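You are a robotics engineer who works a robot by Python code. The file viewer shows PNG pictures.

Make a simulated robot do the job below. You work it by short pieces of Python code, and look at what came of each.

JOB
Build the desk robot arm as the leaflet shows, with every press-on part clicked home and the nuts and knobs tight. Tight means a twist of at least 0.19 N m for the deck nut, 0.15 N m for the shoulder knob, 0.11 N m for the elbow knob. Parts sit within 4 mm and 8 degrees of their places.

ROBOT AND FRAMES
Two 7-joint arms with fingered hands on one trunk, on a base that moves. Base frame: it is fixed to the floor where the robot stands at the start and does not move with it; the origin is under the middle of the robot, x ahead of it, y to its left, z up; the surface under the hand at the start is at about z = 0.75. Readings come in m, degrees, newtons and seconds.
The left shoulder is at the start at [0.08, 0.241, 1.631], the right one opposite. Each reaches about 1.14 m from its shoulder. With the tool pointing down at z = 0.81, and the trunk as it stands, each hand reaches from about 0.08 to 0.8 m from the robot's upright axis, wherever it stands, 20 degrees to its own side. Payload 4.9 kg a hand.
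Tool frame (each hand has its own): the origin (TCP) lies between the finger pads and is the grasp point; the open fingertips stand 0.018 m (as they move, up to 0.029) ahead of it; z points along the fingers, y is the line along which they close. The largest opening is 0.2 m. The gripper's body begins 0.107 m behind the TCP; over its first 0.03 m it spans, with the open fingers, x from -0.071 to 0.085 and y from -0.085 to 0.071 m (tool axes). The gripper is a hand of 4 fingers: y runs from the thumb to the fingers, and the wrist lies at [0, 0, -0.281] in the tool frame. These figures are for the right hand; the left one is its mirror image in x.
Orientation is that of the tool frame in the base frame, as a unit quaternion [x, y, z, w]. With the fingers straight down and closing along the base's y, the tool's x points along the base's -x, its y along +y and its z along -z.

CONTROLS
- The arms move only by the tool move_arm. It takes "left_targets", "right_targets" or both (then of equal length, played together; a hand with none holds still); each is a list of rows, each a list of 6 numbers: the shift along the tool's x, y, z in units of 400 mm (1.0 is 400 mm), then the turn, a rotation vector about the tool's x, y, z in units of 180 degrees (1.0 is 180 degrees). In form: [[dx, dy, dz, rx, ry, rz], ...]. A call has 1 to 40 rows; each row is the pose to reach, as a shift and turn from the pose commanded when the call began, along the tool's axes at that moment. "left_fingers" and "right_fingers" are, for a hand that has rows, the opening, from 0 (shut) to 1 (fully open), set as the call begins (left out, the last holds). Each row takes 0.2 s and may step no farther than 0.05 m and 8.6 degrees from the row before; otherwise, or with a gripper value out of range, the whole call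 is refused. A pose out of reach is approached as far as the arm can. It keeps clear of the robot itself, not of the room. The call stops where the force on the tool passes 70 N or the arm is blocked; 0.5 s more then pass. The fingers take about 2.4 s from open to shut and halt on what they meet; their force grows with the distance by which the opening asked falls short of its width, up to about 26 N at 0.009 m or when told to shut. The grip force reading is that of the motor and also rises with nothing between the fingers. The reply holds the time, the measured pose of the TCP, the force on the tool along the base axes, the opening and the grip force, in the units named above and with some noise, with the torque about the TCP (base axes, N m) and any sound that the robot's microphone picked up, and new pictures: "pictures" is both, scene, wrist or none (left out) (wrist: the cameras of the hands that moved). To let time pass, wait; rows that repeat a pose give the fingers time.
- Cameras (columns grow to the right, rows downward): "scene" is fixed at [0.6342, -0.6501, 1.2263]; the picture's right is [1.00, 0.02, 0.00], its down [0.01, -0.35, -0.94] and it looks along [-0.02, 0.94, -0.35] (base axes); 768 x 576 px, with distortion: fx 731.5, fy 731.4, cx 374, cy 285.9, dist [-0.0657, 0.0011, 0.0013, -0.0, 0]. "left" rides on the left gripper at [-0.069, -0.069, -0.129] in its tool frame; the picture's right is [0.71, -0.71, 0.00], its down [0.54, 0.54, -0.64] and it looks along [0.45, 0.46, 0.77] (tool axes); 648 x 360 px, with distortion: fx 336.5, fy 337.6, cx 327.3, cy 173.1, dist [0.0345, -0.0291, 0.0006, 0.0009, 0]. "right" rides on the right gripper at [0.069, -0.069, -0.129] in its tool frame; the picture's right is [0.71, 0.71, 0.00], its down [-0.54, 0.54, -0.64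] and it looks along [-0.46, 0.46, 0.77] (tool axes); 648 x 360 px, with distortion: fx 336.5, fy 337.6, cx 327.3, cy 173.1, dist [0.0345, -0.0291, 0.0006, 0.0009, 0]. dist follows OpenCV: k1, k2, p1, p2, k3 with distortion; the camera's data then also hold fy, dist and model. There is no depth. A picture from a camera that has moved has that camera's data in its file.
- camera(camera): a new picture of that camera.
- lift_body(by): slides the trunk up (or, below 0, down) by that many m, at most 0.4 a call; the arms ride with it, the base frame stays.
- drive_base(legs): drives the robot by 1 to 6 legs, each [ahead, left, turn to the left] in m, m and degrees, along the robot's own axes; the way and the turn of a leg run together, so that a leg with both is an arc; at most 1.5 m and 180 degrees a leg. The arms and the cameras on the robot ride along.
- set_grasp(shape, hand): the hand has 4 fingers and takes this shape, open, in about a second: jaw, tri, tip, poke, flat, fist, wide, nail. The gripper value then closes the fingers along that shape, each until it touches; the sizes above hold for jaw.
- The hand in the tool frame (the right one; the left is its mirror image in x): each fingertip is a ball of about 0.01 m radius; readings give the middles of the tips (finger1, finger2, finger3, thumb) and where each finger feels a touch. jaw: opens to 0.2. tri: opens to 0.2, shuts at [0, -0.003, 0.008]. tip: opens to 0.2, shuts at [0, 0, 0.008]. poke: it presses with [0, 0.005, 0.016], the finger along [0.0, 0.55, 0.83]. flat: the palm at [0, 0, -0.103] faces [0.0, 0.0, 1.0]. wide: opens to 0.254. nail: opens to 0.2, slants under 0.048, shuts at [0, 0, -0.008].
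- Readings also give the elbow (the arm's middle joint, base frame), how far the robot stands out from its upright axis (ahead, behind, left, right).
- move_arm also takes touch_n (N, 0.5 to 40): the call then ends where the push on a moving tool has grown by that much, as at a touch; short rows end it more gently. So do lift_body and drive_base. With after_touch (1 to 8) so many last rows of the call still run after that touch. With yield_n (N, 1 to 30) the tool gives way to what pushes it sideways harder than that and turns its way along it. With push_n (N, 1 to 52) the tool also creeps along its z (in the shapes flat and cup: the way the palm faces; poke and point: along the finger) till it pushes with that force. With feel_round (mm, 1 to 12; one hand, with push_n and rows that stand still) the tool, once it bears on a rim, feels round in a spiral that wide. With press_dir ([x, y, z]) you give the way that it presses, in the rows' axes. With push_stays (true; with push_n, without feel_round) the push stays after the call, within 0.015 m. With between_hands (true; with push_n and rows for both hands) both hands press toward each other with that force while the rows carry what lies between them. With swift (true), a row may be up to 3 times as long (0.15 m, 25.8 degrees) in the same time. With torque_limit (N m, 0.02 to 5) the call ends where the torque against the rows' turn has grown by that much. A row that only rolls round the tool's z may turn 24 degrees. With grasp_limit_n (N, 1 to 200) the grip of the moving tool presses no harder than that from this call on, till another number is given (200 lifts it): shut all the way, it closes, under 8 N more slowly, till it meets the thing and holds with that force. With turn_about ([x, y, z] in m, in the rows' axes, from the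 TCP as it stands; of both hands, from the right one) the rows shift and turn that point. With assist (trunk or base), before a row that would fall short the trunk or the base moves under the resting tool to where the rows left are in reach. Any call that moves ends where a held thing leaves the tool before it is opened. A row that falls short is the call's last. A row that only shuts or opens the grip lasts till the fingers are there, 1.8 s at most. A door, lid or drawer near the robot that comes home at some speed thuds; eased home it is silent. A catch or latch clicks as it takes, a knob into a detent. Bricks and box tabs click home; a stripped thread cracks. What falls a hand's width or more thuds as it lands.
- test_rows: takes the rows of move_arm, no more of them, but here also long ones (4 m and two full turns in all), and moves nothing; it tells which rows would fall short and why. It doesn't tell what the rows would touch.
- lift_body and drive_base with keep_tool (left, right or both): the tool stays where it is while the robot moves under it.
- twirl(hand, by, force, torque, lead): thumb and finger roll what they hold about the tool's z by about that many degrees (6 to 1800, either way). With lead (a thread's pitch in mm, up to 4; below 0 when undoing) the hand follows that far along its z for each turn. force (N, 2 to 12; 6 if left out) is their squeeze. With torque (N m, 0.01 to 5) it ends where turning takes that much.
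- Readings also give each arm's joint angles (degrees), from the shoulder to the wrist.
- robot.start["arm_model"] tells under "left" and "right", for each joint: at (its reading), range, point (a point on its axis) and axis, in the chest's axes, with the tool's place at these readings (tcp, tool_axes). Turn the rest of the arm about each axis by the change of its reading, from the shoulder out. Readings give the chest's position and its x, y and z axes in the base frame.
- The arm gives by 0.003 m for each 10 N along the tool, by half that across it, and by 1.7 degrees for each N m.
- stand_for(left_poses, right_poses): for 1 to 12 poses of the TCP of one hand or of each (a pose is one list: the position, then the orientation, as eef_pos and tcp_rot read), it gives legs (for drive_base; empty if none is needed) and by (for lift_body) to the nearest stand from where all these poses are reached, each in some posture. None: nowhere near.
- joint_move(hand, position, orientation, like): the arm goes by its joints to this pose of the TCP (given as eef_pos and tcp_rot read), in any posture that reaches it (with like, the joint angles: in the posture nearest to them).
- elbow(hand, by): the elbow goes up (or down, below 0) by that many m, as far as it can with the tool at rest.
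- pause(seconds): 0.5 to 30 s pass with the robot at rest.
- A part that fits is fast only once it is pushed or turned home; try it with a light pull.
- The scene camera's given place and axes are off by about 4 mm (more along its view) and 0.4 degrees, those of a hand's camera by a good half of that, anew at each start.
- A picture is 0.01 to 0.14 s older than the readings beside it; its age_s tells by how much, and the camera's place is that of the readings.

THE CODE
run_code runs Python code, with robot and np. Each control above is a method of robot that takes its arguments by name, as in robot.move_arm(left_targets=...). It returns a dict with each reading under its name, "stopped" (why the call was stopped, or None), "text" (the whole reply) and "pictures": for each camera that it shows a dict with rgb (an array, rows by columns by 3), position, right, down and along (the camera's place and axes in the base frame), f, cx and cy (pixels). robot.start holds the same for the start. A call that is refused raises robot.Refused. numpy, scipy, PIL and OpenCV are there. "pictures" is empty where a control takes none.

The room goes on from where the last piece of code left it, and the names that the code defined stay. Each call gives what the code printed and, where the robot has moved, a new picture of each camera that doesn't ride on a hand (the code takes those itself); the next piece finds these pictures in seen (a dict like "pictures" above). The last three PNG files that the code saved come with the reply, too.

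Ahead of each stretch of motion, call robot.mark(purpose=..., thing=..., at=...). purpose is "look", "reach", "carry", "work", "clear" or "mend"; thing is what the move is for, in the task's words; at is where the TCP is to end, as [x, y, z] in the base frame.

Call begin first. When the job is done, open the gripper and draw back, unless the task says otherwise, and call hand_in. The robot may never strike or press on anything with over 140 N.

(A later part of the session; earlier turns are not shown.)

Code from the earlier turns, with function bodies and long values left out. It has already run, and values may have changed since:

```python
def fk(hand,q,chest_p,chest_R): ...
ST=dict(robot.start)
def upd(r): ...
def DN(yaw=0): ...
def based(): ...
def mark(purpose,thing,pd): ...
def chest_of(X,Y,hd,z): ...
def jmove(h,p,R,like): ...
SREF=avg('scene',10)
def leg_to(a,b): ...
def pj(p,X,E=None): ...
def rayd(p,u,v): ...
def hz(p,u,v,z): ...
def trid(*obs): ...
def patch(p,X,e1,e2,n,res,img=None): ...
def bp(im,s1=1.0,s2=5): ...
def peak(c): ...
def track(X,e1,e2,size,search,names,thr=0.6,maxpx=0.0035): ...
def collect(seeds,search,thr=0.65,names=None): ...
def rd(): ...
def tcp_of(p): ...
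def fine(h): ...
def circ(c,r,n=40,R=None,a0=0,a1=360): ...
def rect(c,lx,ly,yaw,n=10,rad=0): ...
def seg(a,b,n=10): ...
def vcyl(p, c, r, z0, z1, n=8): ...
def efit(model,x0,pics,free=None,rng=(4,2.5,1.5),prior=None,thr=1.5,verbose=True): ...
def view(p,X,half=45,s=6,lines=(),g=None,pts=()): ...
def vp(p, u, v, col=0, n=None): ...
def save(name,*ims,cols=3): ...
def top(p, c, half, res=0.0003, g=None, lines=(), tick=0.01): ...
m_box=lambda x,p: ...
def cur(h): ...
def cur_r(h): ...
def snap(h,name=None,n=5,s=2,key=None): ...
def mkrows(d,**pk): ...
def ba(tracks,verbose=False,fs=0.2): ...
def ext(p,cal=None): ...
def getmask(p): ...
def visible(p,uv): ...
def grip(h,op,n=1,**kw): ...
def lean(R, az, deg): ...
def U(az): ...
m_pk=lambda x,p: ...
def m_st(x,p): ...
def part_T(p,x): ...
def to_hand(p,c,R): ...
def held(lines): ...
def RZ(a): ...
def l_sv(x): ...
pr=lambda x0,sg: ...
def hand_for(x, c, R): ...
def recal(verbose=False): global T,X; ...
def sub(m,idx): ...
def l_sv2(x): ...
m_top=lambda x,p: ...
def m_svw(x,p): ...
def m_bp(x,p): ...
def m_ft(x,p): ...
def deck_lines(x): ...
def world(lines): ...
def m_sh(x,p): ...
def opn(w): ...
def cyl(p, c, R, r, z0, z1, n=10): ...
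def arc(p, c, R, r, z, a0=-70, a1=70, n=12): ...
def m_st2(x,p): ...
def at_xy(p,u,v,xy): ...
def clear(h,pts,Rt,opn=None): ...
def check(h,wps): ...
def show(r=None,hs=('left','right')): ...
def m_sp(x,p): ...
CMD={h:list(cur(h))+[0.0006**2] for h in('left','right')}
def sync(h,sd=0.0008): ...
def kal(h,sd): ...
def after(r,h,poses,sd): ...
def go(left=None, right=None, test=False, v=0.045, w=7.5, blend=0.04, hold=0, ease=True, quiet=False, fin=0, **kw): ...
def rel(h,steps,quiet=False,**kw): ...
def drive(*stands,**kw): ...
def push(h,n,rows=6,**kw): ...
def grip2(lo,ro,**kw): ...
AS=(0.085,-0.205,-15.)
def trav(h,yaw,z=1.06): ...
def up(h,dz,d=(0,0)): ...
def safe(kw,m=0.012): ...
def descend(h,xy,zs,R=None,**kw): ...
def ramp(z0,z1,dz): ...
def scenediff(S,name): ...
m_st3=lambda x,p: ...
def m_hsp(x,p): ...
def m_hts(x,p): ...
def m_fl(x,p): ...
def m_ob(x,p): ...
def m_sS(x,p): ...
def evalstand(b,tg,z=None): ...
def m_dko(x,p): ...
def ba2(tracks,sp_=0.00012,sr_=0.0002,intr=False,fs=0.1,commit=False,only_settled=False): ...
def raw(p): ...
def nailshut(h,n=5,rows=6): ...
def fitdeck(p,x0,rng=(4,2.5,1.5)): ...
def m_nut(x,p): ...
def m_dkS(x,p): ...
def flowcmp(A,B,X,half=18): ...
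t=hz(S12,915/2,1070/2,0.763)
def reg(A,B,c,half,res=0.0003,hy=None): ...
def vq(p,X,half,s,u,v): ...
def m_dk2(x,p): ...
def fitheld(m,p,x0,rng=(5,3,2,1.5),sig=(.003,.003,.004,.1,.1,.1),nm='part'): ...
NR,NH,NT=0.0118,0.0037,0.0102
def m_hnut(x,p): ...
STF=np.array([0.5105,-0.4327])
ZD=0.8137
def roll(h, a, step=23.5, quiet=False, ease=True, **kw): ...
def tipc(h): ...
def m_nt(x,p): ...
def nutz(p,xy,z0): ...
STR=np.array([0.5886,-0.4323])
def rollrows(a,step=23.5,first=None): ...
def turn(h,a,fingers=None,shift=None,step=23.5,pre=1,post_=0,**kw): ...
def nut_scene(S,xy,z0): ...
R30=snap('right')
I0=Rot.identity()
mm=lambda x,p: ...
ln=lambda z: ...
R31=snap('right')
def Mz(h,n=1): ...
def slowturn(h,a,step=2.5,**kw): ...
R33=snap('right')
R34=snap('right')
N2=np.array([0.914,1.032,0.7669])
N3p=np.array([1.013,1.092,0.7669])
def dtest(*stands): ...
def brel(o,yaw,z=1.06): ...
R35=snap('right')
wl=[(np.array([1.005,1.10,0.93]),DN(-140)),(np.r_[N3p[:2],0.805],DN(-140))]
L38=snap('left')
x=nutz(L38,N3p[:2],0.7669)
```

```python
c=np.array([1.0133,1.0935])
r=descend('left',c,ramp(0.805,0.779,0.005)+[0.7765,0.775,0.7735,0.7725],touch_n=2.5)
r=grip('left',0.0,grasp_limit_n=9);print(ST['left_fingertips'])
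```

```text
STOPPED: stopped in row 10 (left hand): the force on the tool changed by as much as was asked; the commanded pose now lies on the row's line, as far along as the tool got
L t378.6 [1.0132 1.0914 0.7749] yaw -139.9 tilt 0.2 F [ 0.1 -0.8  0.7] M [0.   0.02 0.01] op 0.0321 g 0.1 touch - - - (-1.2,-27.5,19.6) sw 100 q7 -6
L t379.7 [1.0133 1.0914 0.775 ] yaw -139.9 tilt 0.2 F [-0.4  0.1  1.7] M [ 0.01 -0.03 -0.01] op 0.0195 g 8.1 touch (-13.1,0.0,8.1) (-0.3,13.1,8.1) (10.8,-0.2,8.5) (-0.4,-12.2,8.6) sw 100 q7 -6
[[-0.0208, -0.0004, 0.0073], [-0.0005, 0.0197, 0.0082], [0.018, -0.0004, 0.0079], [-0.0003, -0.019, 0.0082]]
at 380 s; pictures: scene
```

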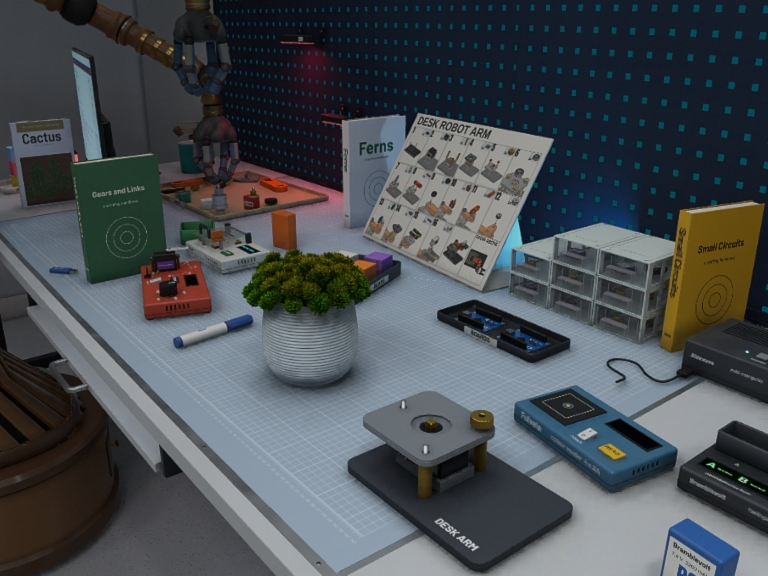

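```python
wl=[up('left',0.07),(np.array([0.97,1.17,0.97]),DN(-115)),brel((0.63,0.36),-76)]
safe(dict(left=wl))
mark('carry','deck nut',wl[-1][0])
go(left=wl)
L39=snap('left')
wr=[(np.array([0.91,1.01,0.95]),DN(25)),(np.r_[N2[:2],0.805],DN(25))]
safe(dict(right=wr))
mark('reach','deck nut',N2+[0,0,0.008])
go(right=wr,fin=1,hold=2,right_fingers=opn(0.030))
R36=snap('right')
x=nutz(R36,N2[:2],0.7669)
print(hz(R36,*pj(R36,x[None])[0],0.7669))
save('a.png',view(R36,N2,110,4,lines=m_nt(x,R36)),view(L39,L39['tcp'][0],55,8))
```

```text
check left ('mug', 0.092) monitor 0.116 ikerr 0.00 q [  63   92 -103  109   87  -77   58]
13 every row is in reach
L t383.4 [0.8733 1.3075 1.0591] yaw -76.3 tilt 0.2 F [-0.5  0.2  0.3] M [0.03 0.04 0.01] op 0.0201 g 8.9 touch (-13.5,-0.3,7.8) (-0.5,12.6,7.7) (10.4,-0.2,8.5) (0.1,-11.8,8.2) sw 102 q7 59
   err [[2.0, -0.6, -0.9]]
 check right ('monitor', 0.077) monitor 0.077 ikerr 0.00 q [   8   66 -105   70   72  -69  -45]
10 every row is in reach
R t386.3 [0.9101 1.0324 0.8074] yaw 25.1 tilt 0.3 F [ 0.4 -0.1 -0.2] M [ 0.02  0.03 -0.01] op 0.0303 g 0.1  sw 85 q7 -44
   err [[-3.9, 0.4, 2.4]]
nut free [0.9147 1.0385 0.7579] on axis [0.9126 1.0325 0.7687]
[0.9129 1.0335 0.7669]
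at 386 s; pictures: scene, a.png
```

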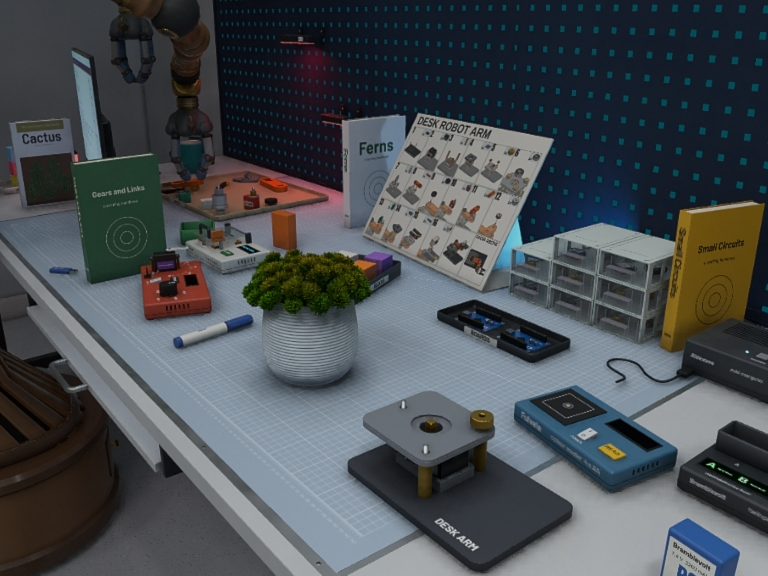

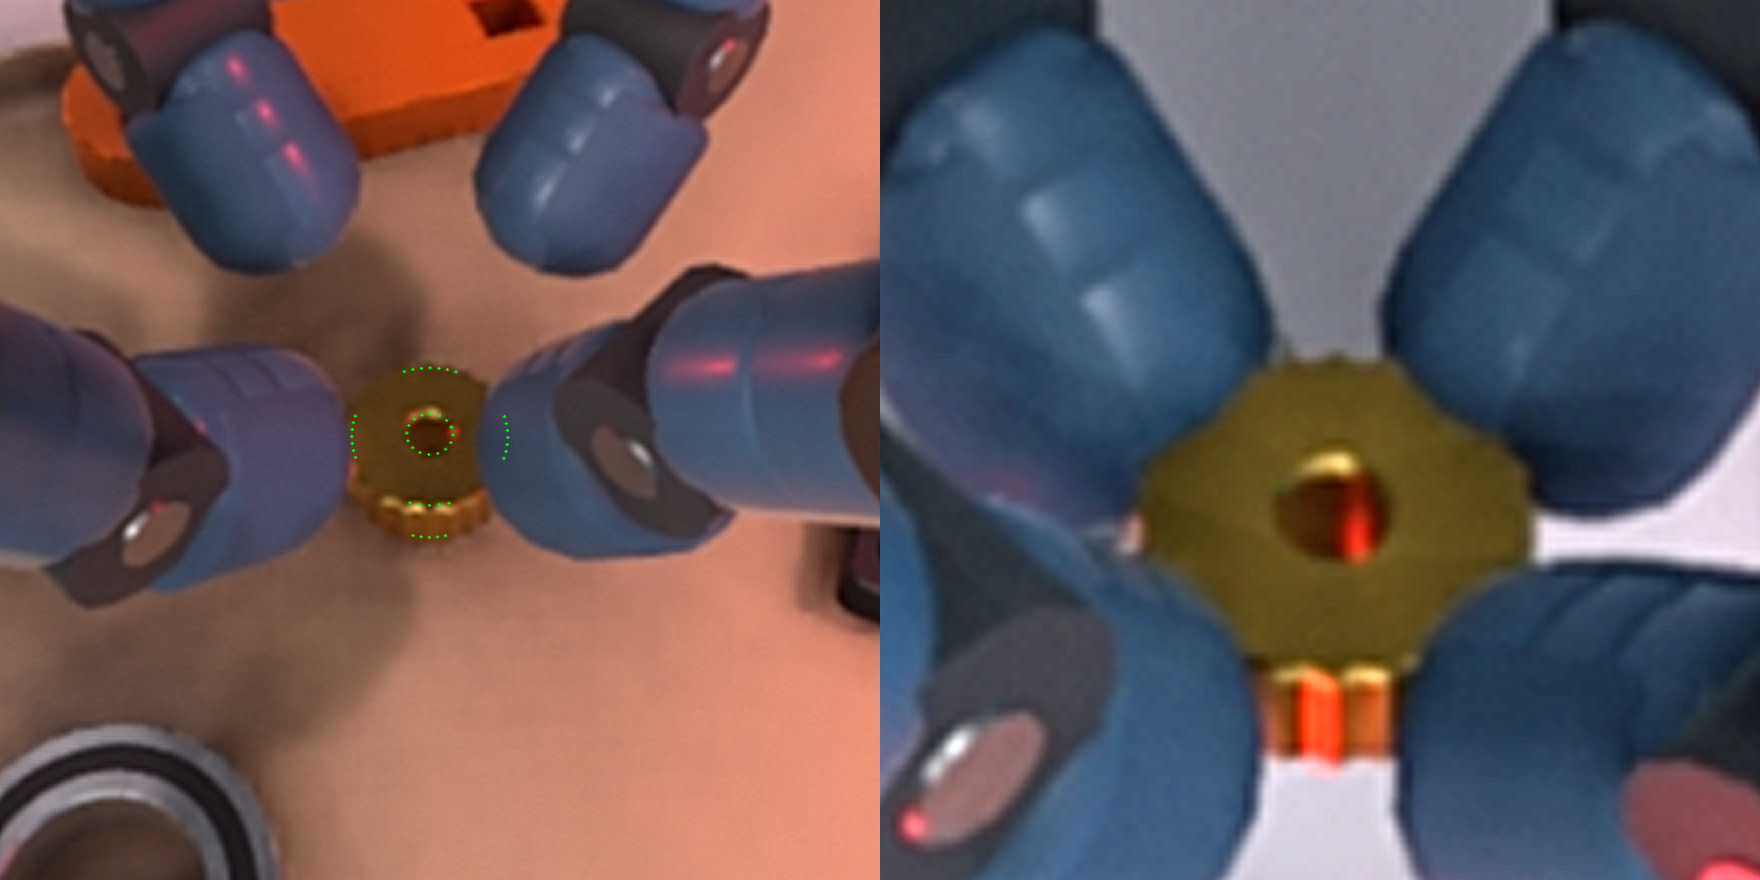

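```python
c=np.array([0.9138,1.0325])
r=descend('right',c,ramp(0.805,0.779,0.005)+[0.7765,0.775,0.7735,0.7725],touch_n=2.5)
if cur('right')[0][2]<0.777:
    r=grip('right',0.0,grasp_limit_n=9);print(ST['right_fingertips'])
R37=snap('right');save('a.png',view(R37,N2,110,4))
```

```text
R t388.7 [0.9146 1.0329 0.7739] yaw 25.2 tilt 0.4 F [-0.3  0.4 -0.5] M [0.01 0.02 0.  ] op 0.0303 g 0.0  sw 85 q7 -47
R t389.6 [0.9147 1.0328 0.7739] yaw 25.2 tilt 0.4 F [-0.  -0.5  0.4] M [-0.03 -0.02 -0.02] op 0.0209 g 6.5 touch (11.9,0.1,8.3) (0.1,13.4,7.7) (-11.9,-0.6,8.2) (1.0,-10.8,8.1) sw 85 q7 -47
[[0.0199, 0.0, 0.0074], [0.0002, 0.0199, 0.0074], [-0.0208, -0.0005, 0.0078], [-0.0005, -0.0198, 0.0078]]
at 390 s; pictures: scene, a.png
```

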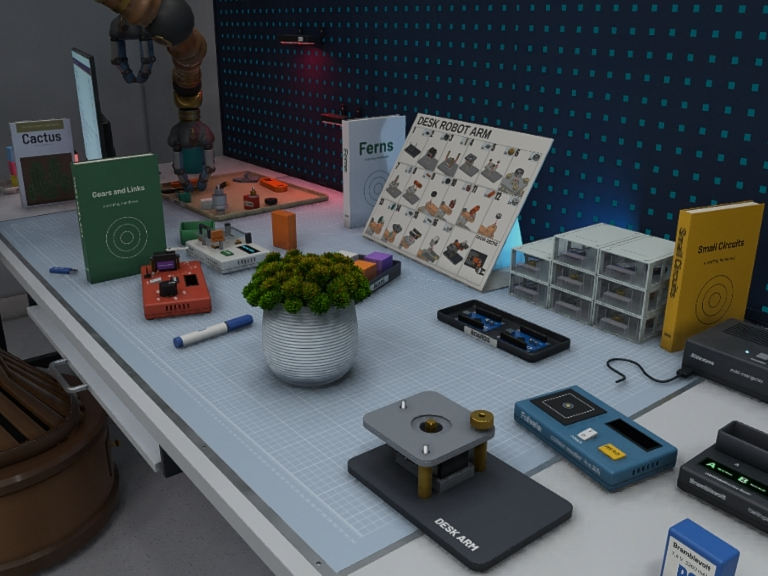

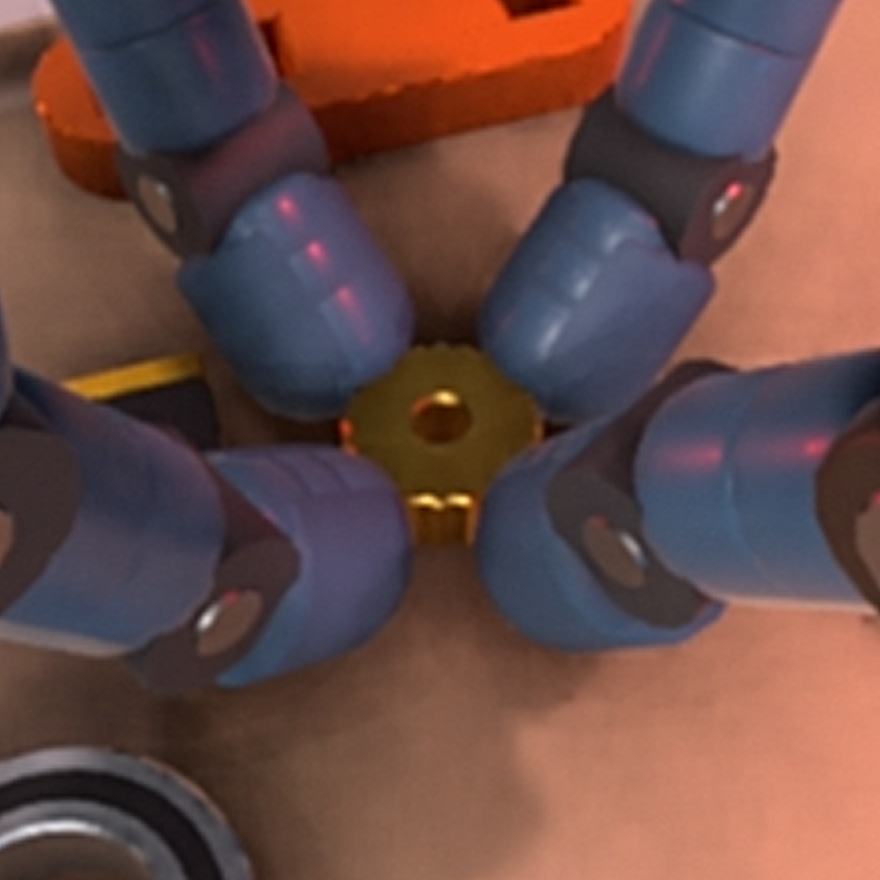

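```python
wr=[up('right',0.08),(np.array([0.895,0.95,1.0]),DN(70)),trav('right',104)]
safe(dict(right=wr))
mark('carry','deck nut',np.r_[STF,0.838])
go(right=wr)
R38=snap('right')
print(dtest(AS))
r=drive(AS)
```

```text
check right ('monitor', 0.07) monitor 0.07 ikerr 0.00 q [  40   80  -94  111   79  -90 -121]
15 every row is in reach
R t393.1 [0.8693 0.834  1.0603] yaw -256.0 tilt 0.4 F [ 0.4  0.2 -0.4] M [0.   0.04 0.02] op 0.0197 g 6.0 touch (12.1,-0.3,8.5) (0.0,12.6,8.0) (-12.4,-0.4,7.7) (0.7,-11.1,8.5) sw 94 q7 -119
   err [[0.4, 0.7, 0.3]]
('monitor', 0.103, 0.103, 'left', np.float64(0.12))
drive clearance ('monitor', 0.105, 0.105)
L t399.6 [ 0.7833 -0.0409  1.0598] yaw -94.2 tilt 0.1 F [-0.2  0.1 -0.1] M [ 0.    0.02 -0.02] op 0.0206 g 9.0 touch (-13.2,0.2,7.3) (-0.2,13.4,7.4) (11.0,-0.2,7.7) (0.0,-12.0,8.2) sw 102 q7 59
R t399.6 [ 0.6335 -0.4934  1.0601] yaw 86.0 tilt 0.3 F [ 1.5 -0.2 -0.8] M [-0.01  0.01 -0.01] op 0.0209 g 6.6 touch (11.7,-0.2,7.8) (0.8,13.4,6.4) (-12.0,0.7,7.7) (0.0,-10.9,8.0) sw 94 q7 -119
base [  0.076  -0.208 -16.345] z 1.4359
at 400 s; pictures: scene
```

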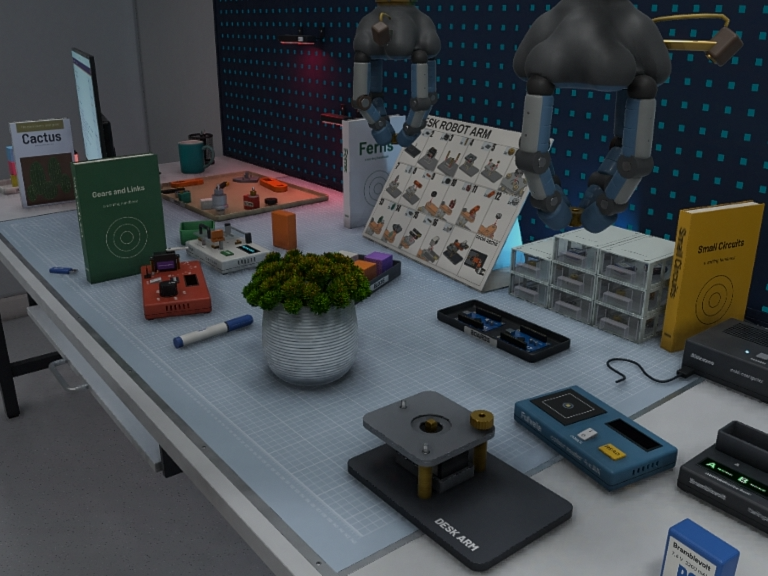

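```python
S25=snap('scene');pR=cur('right')[0]
def m_hn(x,p):
    c,R=part_T(p,x);A=lambda z,a0,a1,n: arc(p,c,R,NR,z,a0,a1,n)
    return [A(0,168,192,5),A(0,80,98,4),A(0,262,280,4),A(0,-14,14,5),c+R.apply(circ((0,0,0),0.0037,16)),A(-NT,-12,12,4)]
def heldnut(p,h,m=None):
    T=np.array(ST[h+'_fingertips']);x0=np.array([(T[0,0]+T[2,0])/2,(T[1,1]+T[3,1])/2,0.007,np.pi,0,0])
    return fitheld(m or m_hn,p,x0,nm='nut',sig=(.0007,.0007,.004,.04,.04,.1),rng=(5,3,2,1.5))
HN=heldnut(R38,'right')
Rh=DN(89);ph=np.r_[STF-Rh.apply(HN[:3])[:2],0.823+0.012+0.007+0.012]
wr=[(np.array([0.53,-0.44,0.93]),Rh),(ph,Rh)]
safe(dict(right=wr))
go(right=wr,fin=1,hold=2)
R39=snap('right');S26=snap('scene');HN=heldnut(R39,'right')
save('a.png',view(S25,pR-[0,0,0.012],30,10),view(R39,np.r_[STF,0.835],60,5,lines=m_hn(HN,R39)+[circ(np.r_[STF,ZD],0.0039,12)],pts=[np.r_[STF,0.823]]),view(S26,np.r_[STF,0.83],30,10))
```

```text
nut [0.8691 0.8338 1.0565] axis [-0.3  0.3] yaw -76.0 in hand [0.2 0.2 3.9]
 check right ('plant', 0.2) monitor 0.961 ikerr 0.00 q [  38   74 -122  117   59  -71 -106]
8 every row is in reach
R t402.2 [ 0.512  -0.4298  0.8557] yaw 89.0 tilt 0.4 F [ 0.   0.4 -0.1] M [-0.02 -0.04  0.01] op 0.0208 g 6.3 touch (11.3,0.5,8.3) (-0.2,11.8,7.3) (-12.1,-0.4,8.5) (0.8,-12.0,7.8) sw 92 q7 -107
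   err [[1.2, 2.7, 1.7]]
nut [ 0.5114 -0.4292  0.8504] axis [-0.5  0.3] yaw -91.0 in hand [-0.6  0.5  5.3]
at 402 s; pictures: scene, a.png
```

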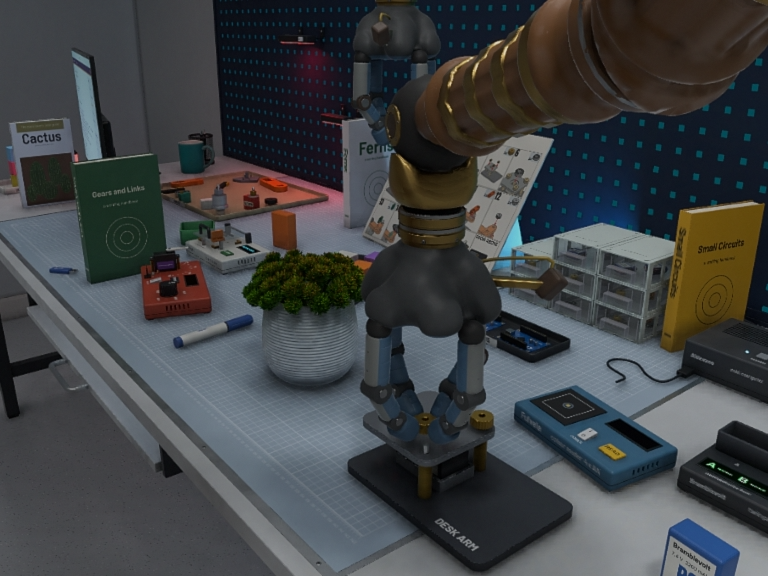

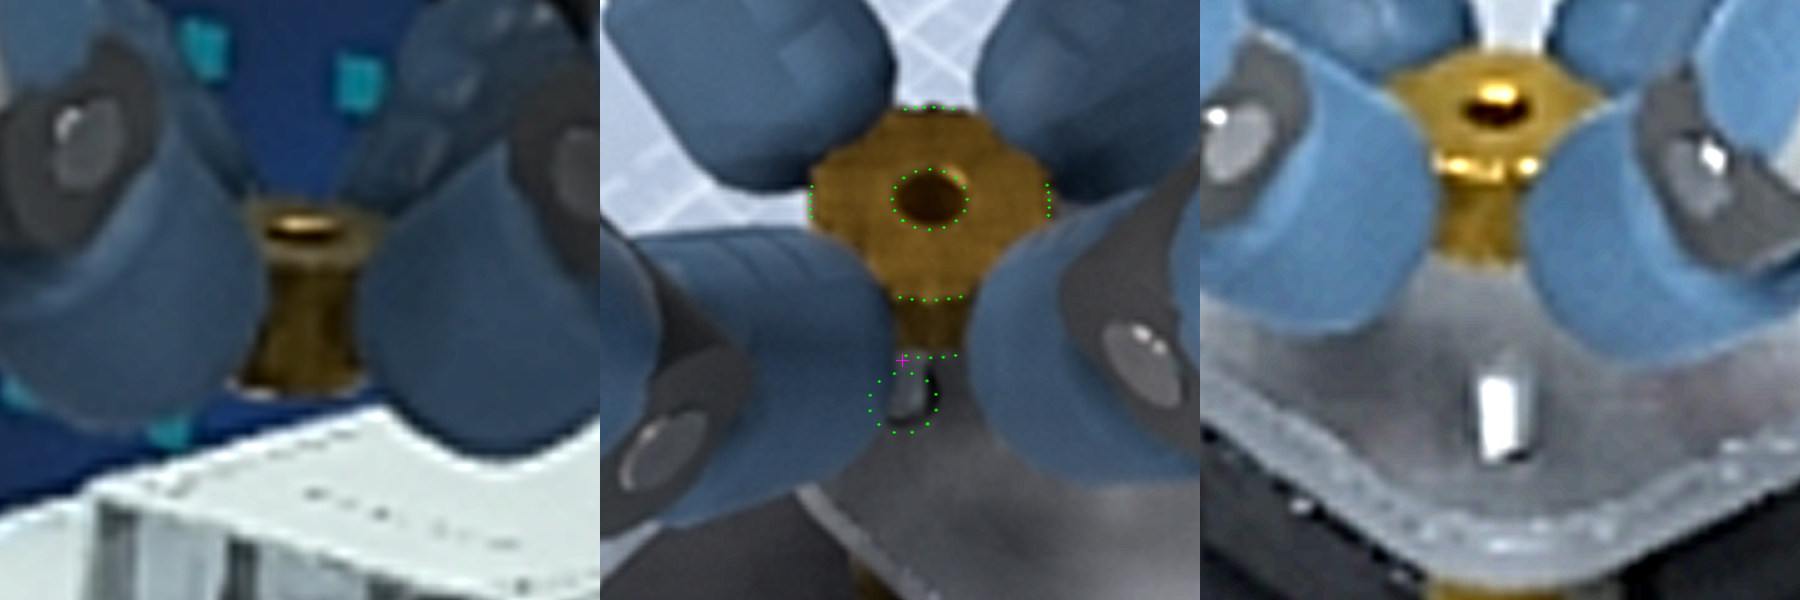

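```python
c=pR+[0,0,-0.0045]
u=pj(S25,c[None])[0];print(u,np.linalg.norm(ext(S25)[1]-c))
ln=[arc(S25,c,I0,0.012,0,0,360,36),arc(S25,c,I0,0.012,-0.0102,-60,60,10),arc(S25,c,I0,0.012,-0.012,-60,60,10)]
save('a.png',view(S25,pR-[0,0,0.012],18,24,g=4),view(S25,pR-[0,0,0.012],18,24,g=4,lines=ln))
```

```text
[575.5652 208.699 ] 0.6948977833880632
at 402 s; pictures: a.png
```

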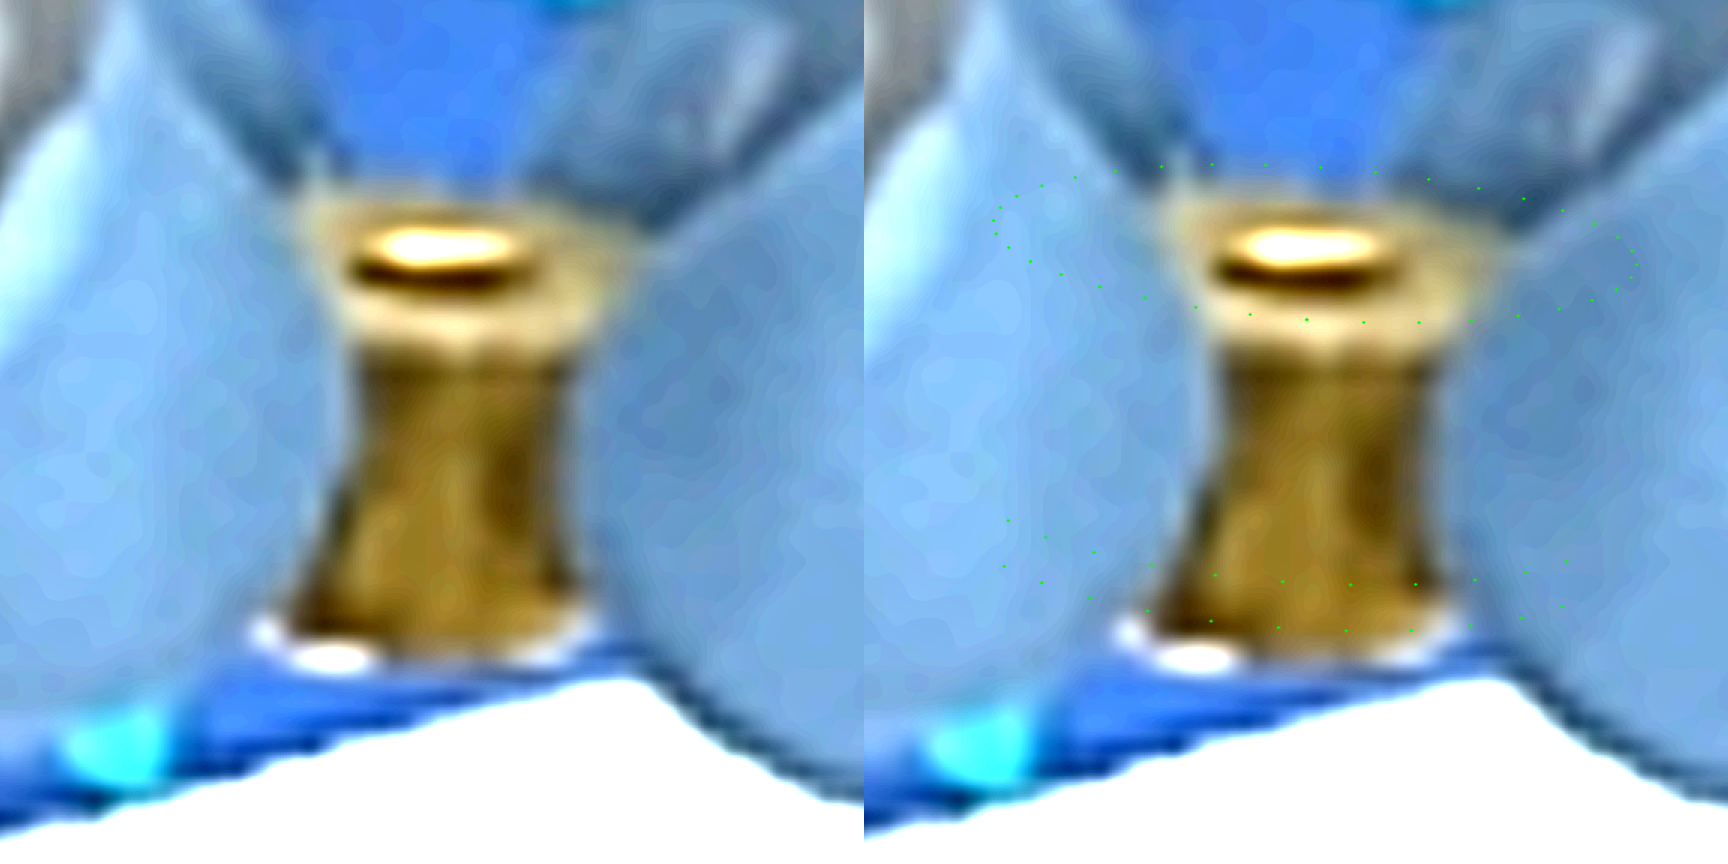

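```python
xy=STF-Rh.apply([-0.0003,0.0003,0.005])[:2]
mark('carry','deck nut',np.r_[xy,0.835])
r=descend('right',xy,ramp(0.854,0.843,0.0035)+ramp(0.843,0.8325,0.0015),R=Rh,touch_n=3)
R40=snap('right');S27=snap('scene');x=heldnut(R40,'right');print(tipc('right'),nut_scene(S27,STF,0.831))
save('a.png',view(R40,np.r_[STF,0.828],60,5,lines=m_hn(x,R40),pts=[np.r_[STF,0.8304]]),view(S27,np.r_[STF,0.825],30,10))
```

```text
STOPPED: stopped in row 7 (right hand): the force on the tool changed by as much as was asked; the commanded pose now lies on the row's line, as far along as the tool got
R t404.1 [ 0.5098 -0.4309  0.8422] yaw 88.9 tilt 0.4 F [-0.   0.1  0. ] M [-0.03  0.01 -0.01] op 0.0218 g 7.7 touch (11.8,-0.3,7.7) (0.2,12.3,7.5) (-12.3,0.2,7.6) (0.4,-11.6,7.0) sw 92 q7 -107
nut [ 0.5106 -0.4316  0.8394] axis [-1.7  1.2] yaw -91.1 in hand [ 0.7 -0.8  2.8]
[ 0.509  -0.4316] 0.8304546161815668
at 404 s; pictures: scene, a.png
```

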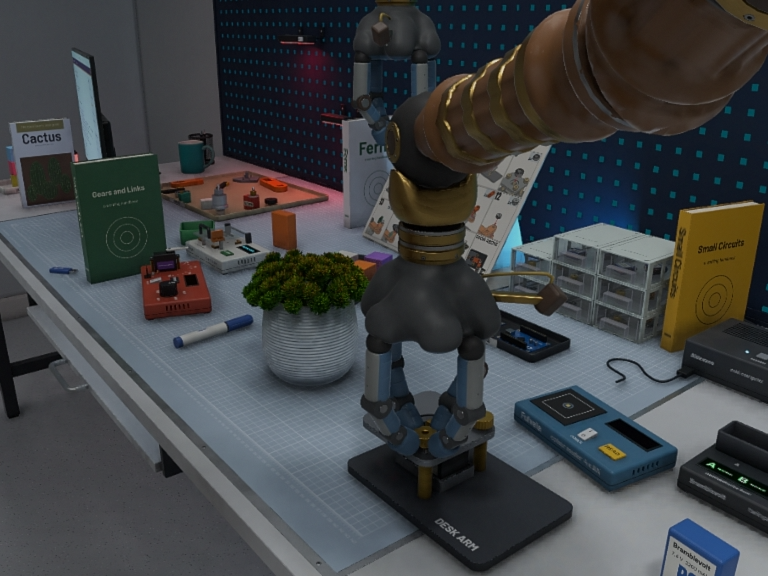

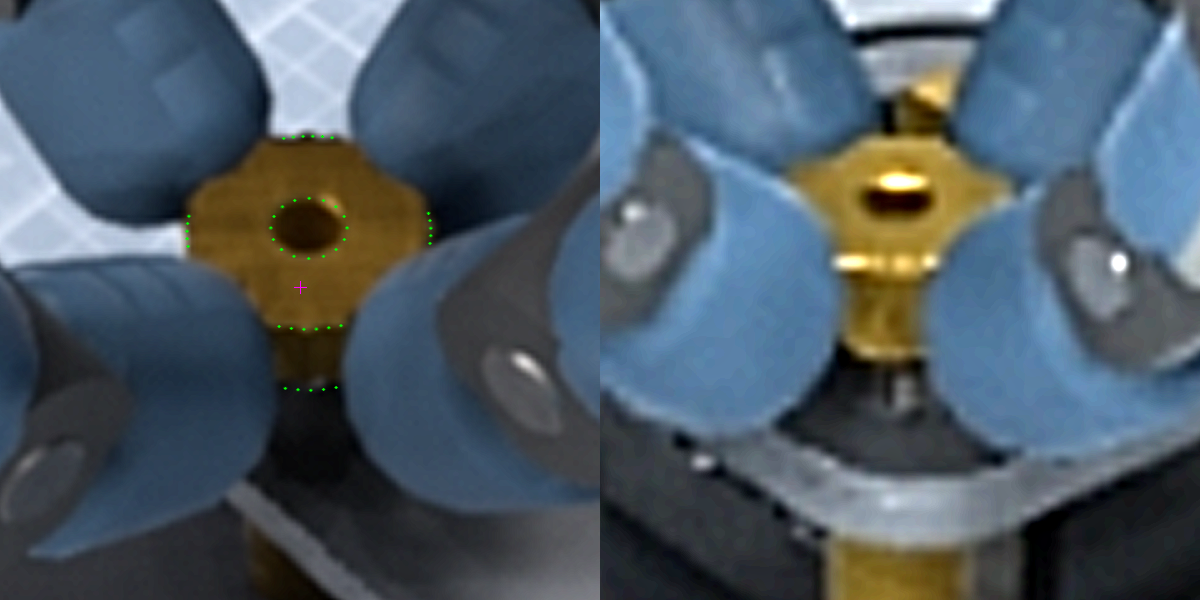

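```python
print(CMD['right'][0])
p=CMD['right'][0];xy=p[:2]+[-0.0002,-0.0012]
r=descend('right',xy,[p[2]+0.0003]+ramp(p[2],0.8325,0.0012),touch_n=3)
R40=snap('right');S27=snap('scene');x=heldnut(R40,'right');print(tipc('right'),nut_scene(S27,STF,0.831))
save('a.png',view(R40,np.r_[STF,0.828],60,5,lines=m_hn(x,R40),pts=[np.r_[STF,0.8304]]),view(S27,np.r_[STF,0.825],30,10))
```

```text
[ 0.5108 -0.433   0.8422]
STOPPED: stopped in row 8 (right hand): the force on the tool changed by as much as was asked; the commanded pose now lies on the row's line, as far along as the tool got
R t406.3 [ 0.5107 -0.4333  0.8383] yaw 88.9 tilt 0.3 F [ 1.1 -1.8 -0.8] M [-0.03 -0.02  0.03] op 0.0202 g 7.6 touch (11.9,-0.2,7.7) (-0.2,12.3,6.9) (-11.7,-0.1,7.4) (-0.5,-11.5,8.6) sw 92 q7 -107
nut [ 0.508  -0.4316  0.8293] axis [ 2.  -2.5] yaw -91.1 in hand [-1.6  2.7  9. ]
[ 0.5101 -0.434 ] 0.8314219411881304
at 406 s; pictures: scene, a.png
```

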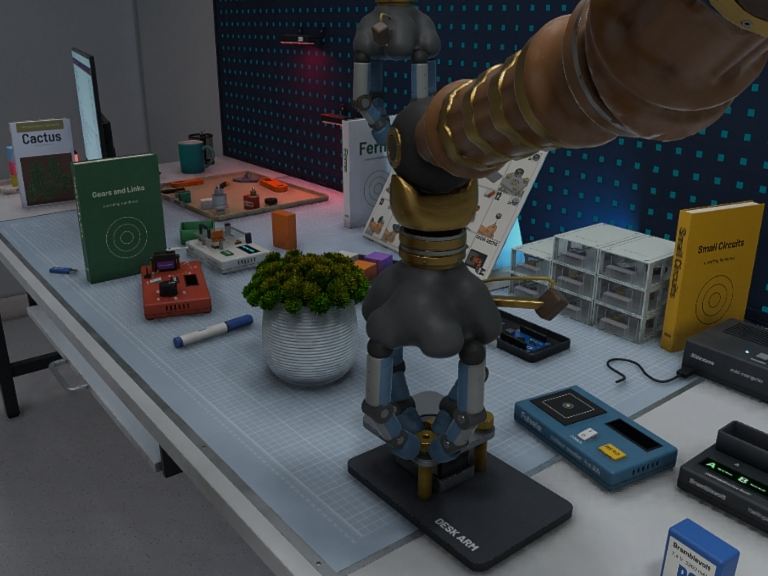

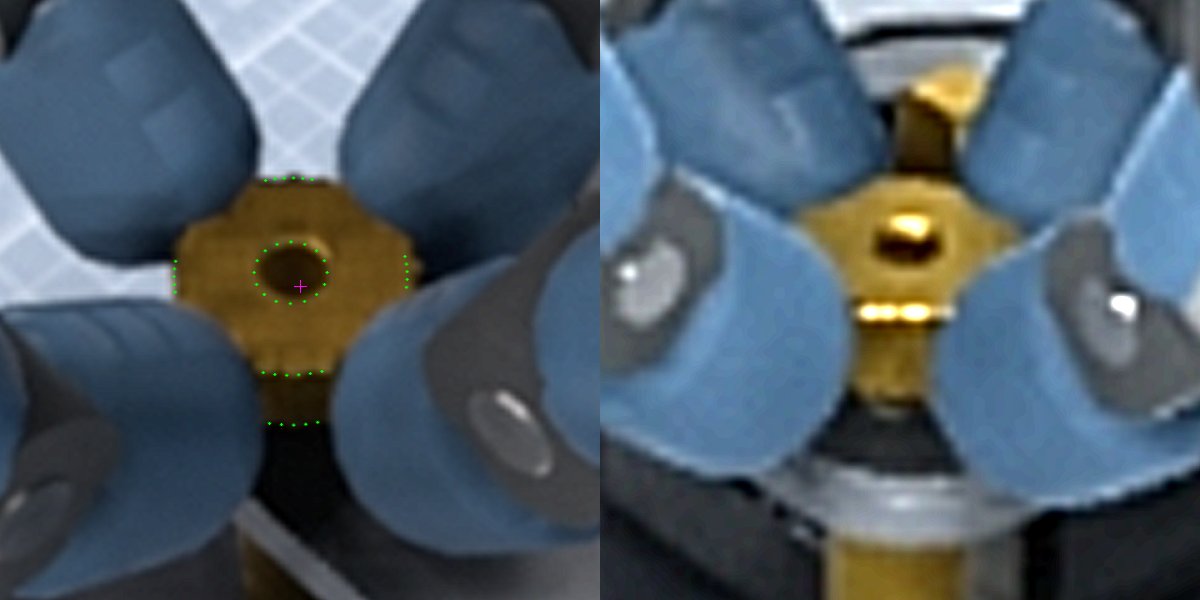

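```python
def rundown(h,xy,zt,z0,a=300,nmax=6,n=10,op=0.031,tq=0.1,meas=None,first_closed=True,zstep=0.0025):
    zn=z0
    for i in range(nmax):
        if i==0 and first_closed: r=turn(h,a,shift=np.array([0,0,-0.0008]),grasp_limit_n=n,torque_limit=tq)
        else: r=turn(h,a,fingers=0.0,grasp_limit_n=n,torque_limit=tq)
        if r['stopped']: return 'torque',zn
        p=cur(h)[0];sh=np.r_[np.clip(0.5*(xy-p[:2]),-.001,.001),np.clip(0.7*(zt-p[2]),-zstep,0.001)]
        r=turn(h,-a,fingers=opn(op),shift=sh)
        if r['stopped']: return 'stopped back',zn
        S=snap('scene');z2=(meas or nut_scene)(S,xy,zn-0.0008);fl=flowcmp(SREF,S,t);print('  z',round(z2,5),fl)
        if not(zn-z2>0.0002 and (fl is None or fl[1]<0.95 or np.abs(fl[0]).max()<0.5)): return 'check',z2
        zn=z2
    return 'more',zn
mark('work','deck nut',np.r_[STF,0.834])
print(rundown('right',STF,0.8338,0.8314))
R41=snap('right');S28=snap('scene')
save('a.png',view(R41,np.r_[STF,0.828],60,5),view(S28,np.r_[STF,0.825],30,10))
```

```text
R t409.6 [ 0.5112 -0.4335  0.8376] yaw -210.8 tilt 0.3 F [1.  0.3 0.9] M [-0.01 -0.03  0.01] op 0.02 g 7.3 touch (12.3,-0.1,8.3) (0.5,12.8,7.9) (-12.4,0.0,7.5) (-0.1,-11.1,7.7) sw 7 q7 131
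    turned 300
R t413.9 [ 0.5094 -0.4326  0.8357] yaw 89.2 tilt 0.4 F [ 0.3  0.3 -0.7] M [-0.02 -0.06 -0.01] op 0.0309 g 0.1  sw 94 q7 -107
    turned -300
  z 0.83056 (array([-0.08,  0.05], dtype=float32), 0.973)
R t417.8 [ 0.5097 -0.4322  0.8328] yaw -211.5 tilt 0.4 F [-0.3 -1.3  0.4] M [-0.03 -0.    0.03] op 0.0192 g 8.6 touch (12.1,-0.2,7.8) (0.5,12.7,8.5) (-11.8,0.3,8.0) (-0.1,-10.7,8.0) sw 7 q7 132
    turned 300
R t422.3 [ 0.5087 -0.4329  0.8344] yaw 89.0 tilt 0.3 F [-0.3 -0.1  0.5] M [0.01 0.03 0.01] op 0.0303 g 0.0  sw 92 q7 -107
    turned -300
  z 0.82976 (array([-0.08,  0.04], dtype=float32), 0.974)
R t426.4 [ 0.5101 -0.433   0.8329] yaw -211.3 tilt 0.3 F [0.5 1.5 0.6] M [ 0.01 -0.01  0.  ] op 0.0183 g 9.8 touch (11.2,0.5,7.8) (-1.2,11.5,8.4) (-13.3,0.0,7.8) (-0.1,-11.7,8.9) sw 7 q7 132
    turned 300
R t430.7 [ 0.5096 -0.4329  0.8351] yaw 89.2 tilt 0.3 F [ 0.7 -0.7 -0.2] M [0.   0.   0.01] op 0.0313 g 0.1  sw 91 q7 -108
    turned -300
  z 0.82887 (array([-0.08,  0.04], dtype=float32), 0.976)
R t434.6 [ 0.5107 -0.433   0.8359] yaw -211.5 tilt 0.3 F [-2.4  0.  -0.3] M [-0.03  0.01  0.02] op 0.0182 g 9.8 touch (11.7,0.6,8.3) (-0.8,12.8,9.3) (-11.6,-1.3,6.5) (0.5,-10.8,8.2) sw 6 q7 131
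    turned 300
R t438.9 [ 0.5108 -0.4318  0.8343] yaw 89.4 tilt 0.2 F [ 0.3  0.4 -0.1] M [-0.04 -0.02 -0.01] op 0.0311 g 0.1  sw 92 q7 -108
    turned -300
  z 0.82813 (array([-0.09,  0.03], dtype=float32), 0.972)
STOPPED: stopped in row 15 (right hand): the torque grew by the amount asked; the commanded pose is now the measured one
R t443.4 [ 0.5098 -0.432   0.8325] yaw -210.4 tilt 0.3 F [-2.5  0.3  0.1] M [-0.05  0.02  0.15] op 0.0196 g 10.0 touch (13.6,-0.5,7.9) (-0.7,13.1,8.2) (-11.7,-0.5,7.9) (0.8,-10.9,6.8) sw 7 q7 131
    turned 300
('torque', np.float64(0.8281329623861994))
at 443 s; pictures: scene, a.png
```

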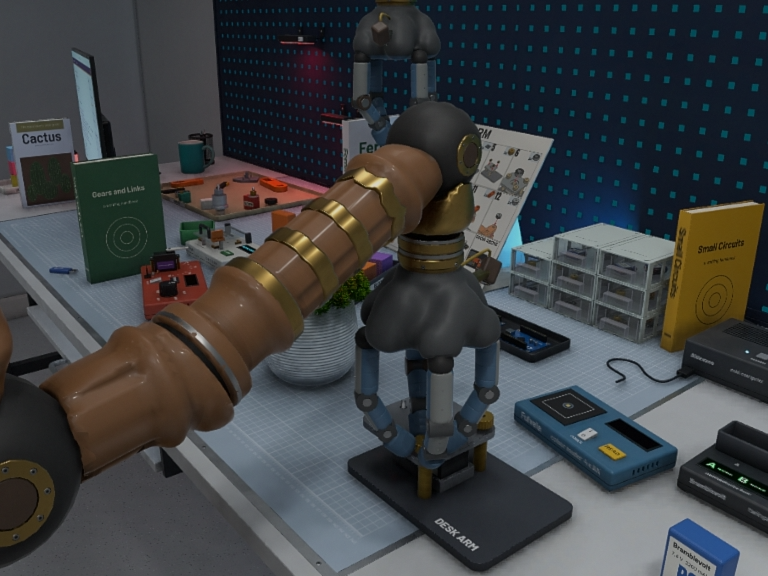

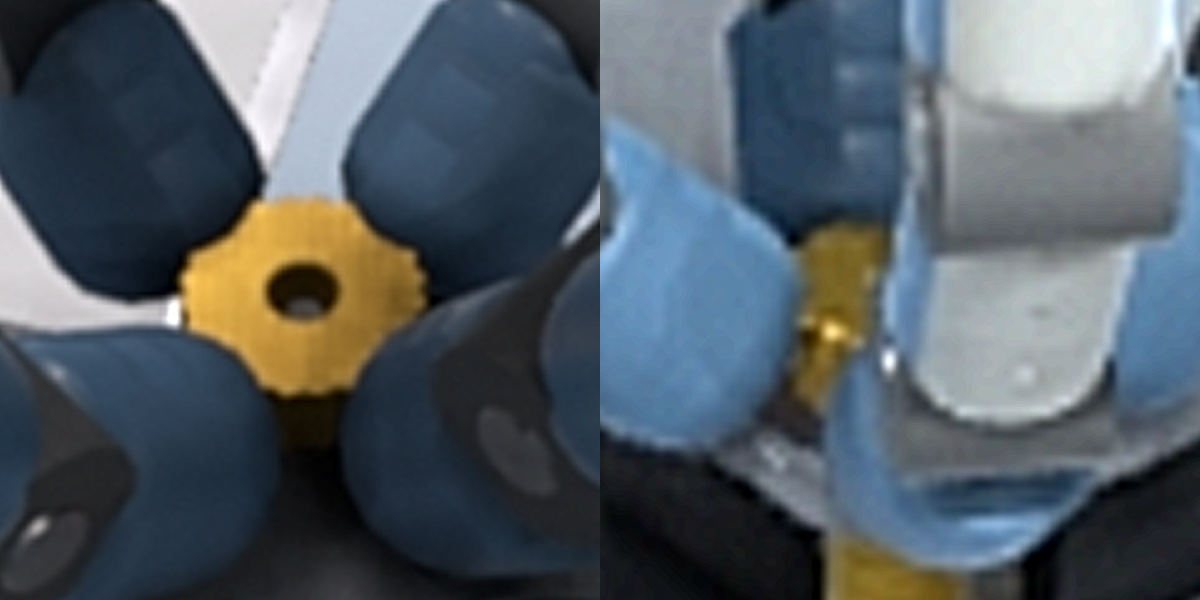

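```python
def tighten(h,goal,need,n=26,amax=24):
    sync(h);r=grip(h,0.0,n=2,grasp_limit_n=n);m=max(0,ST[h+'_moment'][2])
    for k in range(3):
        r=slowturn(h,amax,step=1.5,torque_limit=float(max(0.04,goal-0.035-m)))
        ms=[ST[h+'_moment'][2]]
        for i in range(2): upd(robot.pause(seconds=0.5));ms.append(ST[h+'_moment'][2])
        m=np.mean(ms);print('  torque',ms)
        if m>=need or not r['stopped']: break
    return m
print(tighten('right',0.28,0.235))
S29=snap('scene');print(flowcmp(SREF,S29,t))
```

```text
R t444.3 [ 0.5101 -0.4319  0.832 ] yaw -210.4 tilt 0.3 F [-0.5  0.8 -0.1] M [-0.03  0.05  0.16] op 0.0203 g 25.9 touch (12.0,1.0,7.8) (-0.2,13.5,7.9) (-12.7,-0.1,6.7) (1.0,-10.4,6.3) sw 7 q7 131
R t448.8 [ 0.5108 -0.4324  0.8332] yaw -234.5 tilt 0.4 F [ 0.2 -0.4  0.5] M [0.02 0.05 0.23] op 0.0202 g 25.8 touch (11.6,0.9,6.9) (-1.0,12.8,7.5) (-11.8,-1.4,6.7) (-0.2,-10.8,6.8) sw 6 q7 154
    turned 24.1
  torque [0.23, 0.21, 0.21]
0.21666666666666667
(array([-0.01, -0.02], dtype=float32), 0.999)
at 450 s; pictures: scene
```

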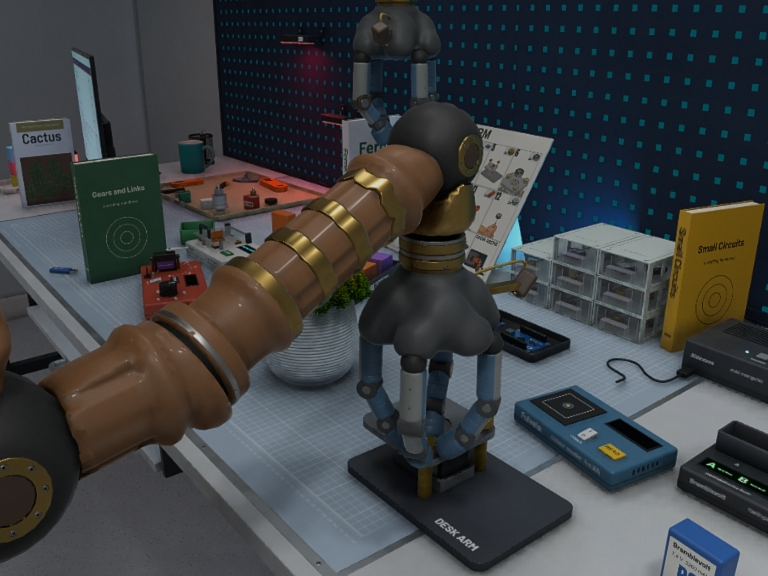

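```python
R42=snap('right')
def unwrap(p,xy,z,n=500,half=0.016):
    x=efit(m_nt,np.r_[xy,z],[p],free=[0,1],rng=(5,3,2,1.5),verbose=False);return top(p,x,half,2*half/n,tick=1)
save('a.png',*[unwrap(p,STF,0.8272,450) for p in(R41,R42)],*[view(p,np.r_[STF,0.826],32,7) for p in(R41,R42)],*[unwrap(p,STR,0.8272,450) for p in(R30,R31,R33,R34)],cols=4)
```

```text
at 450 s; pictures: a.png
```

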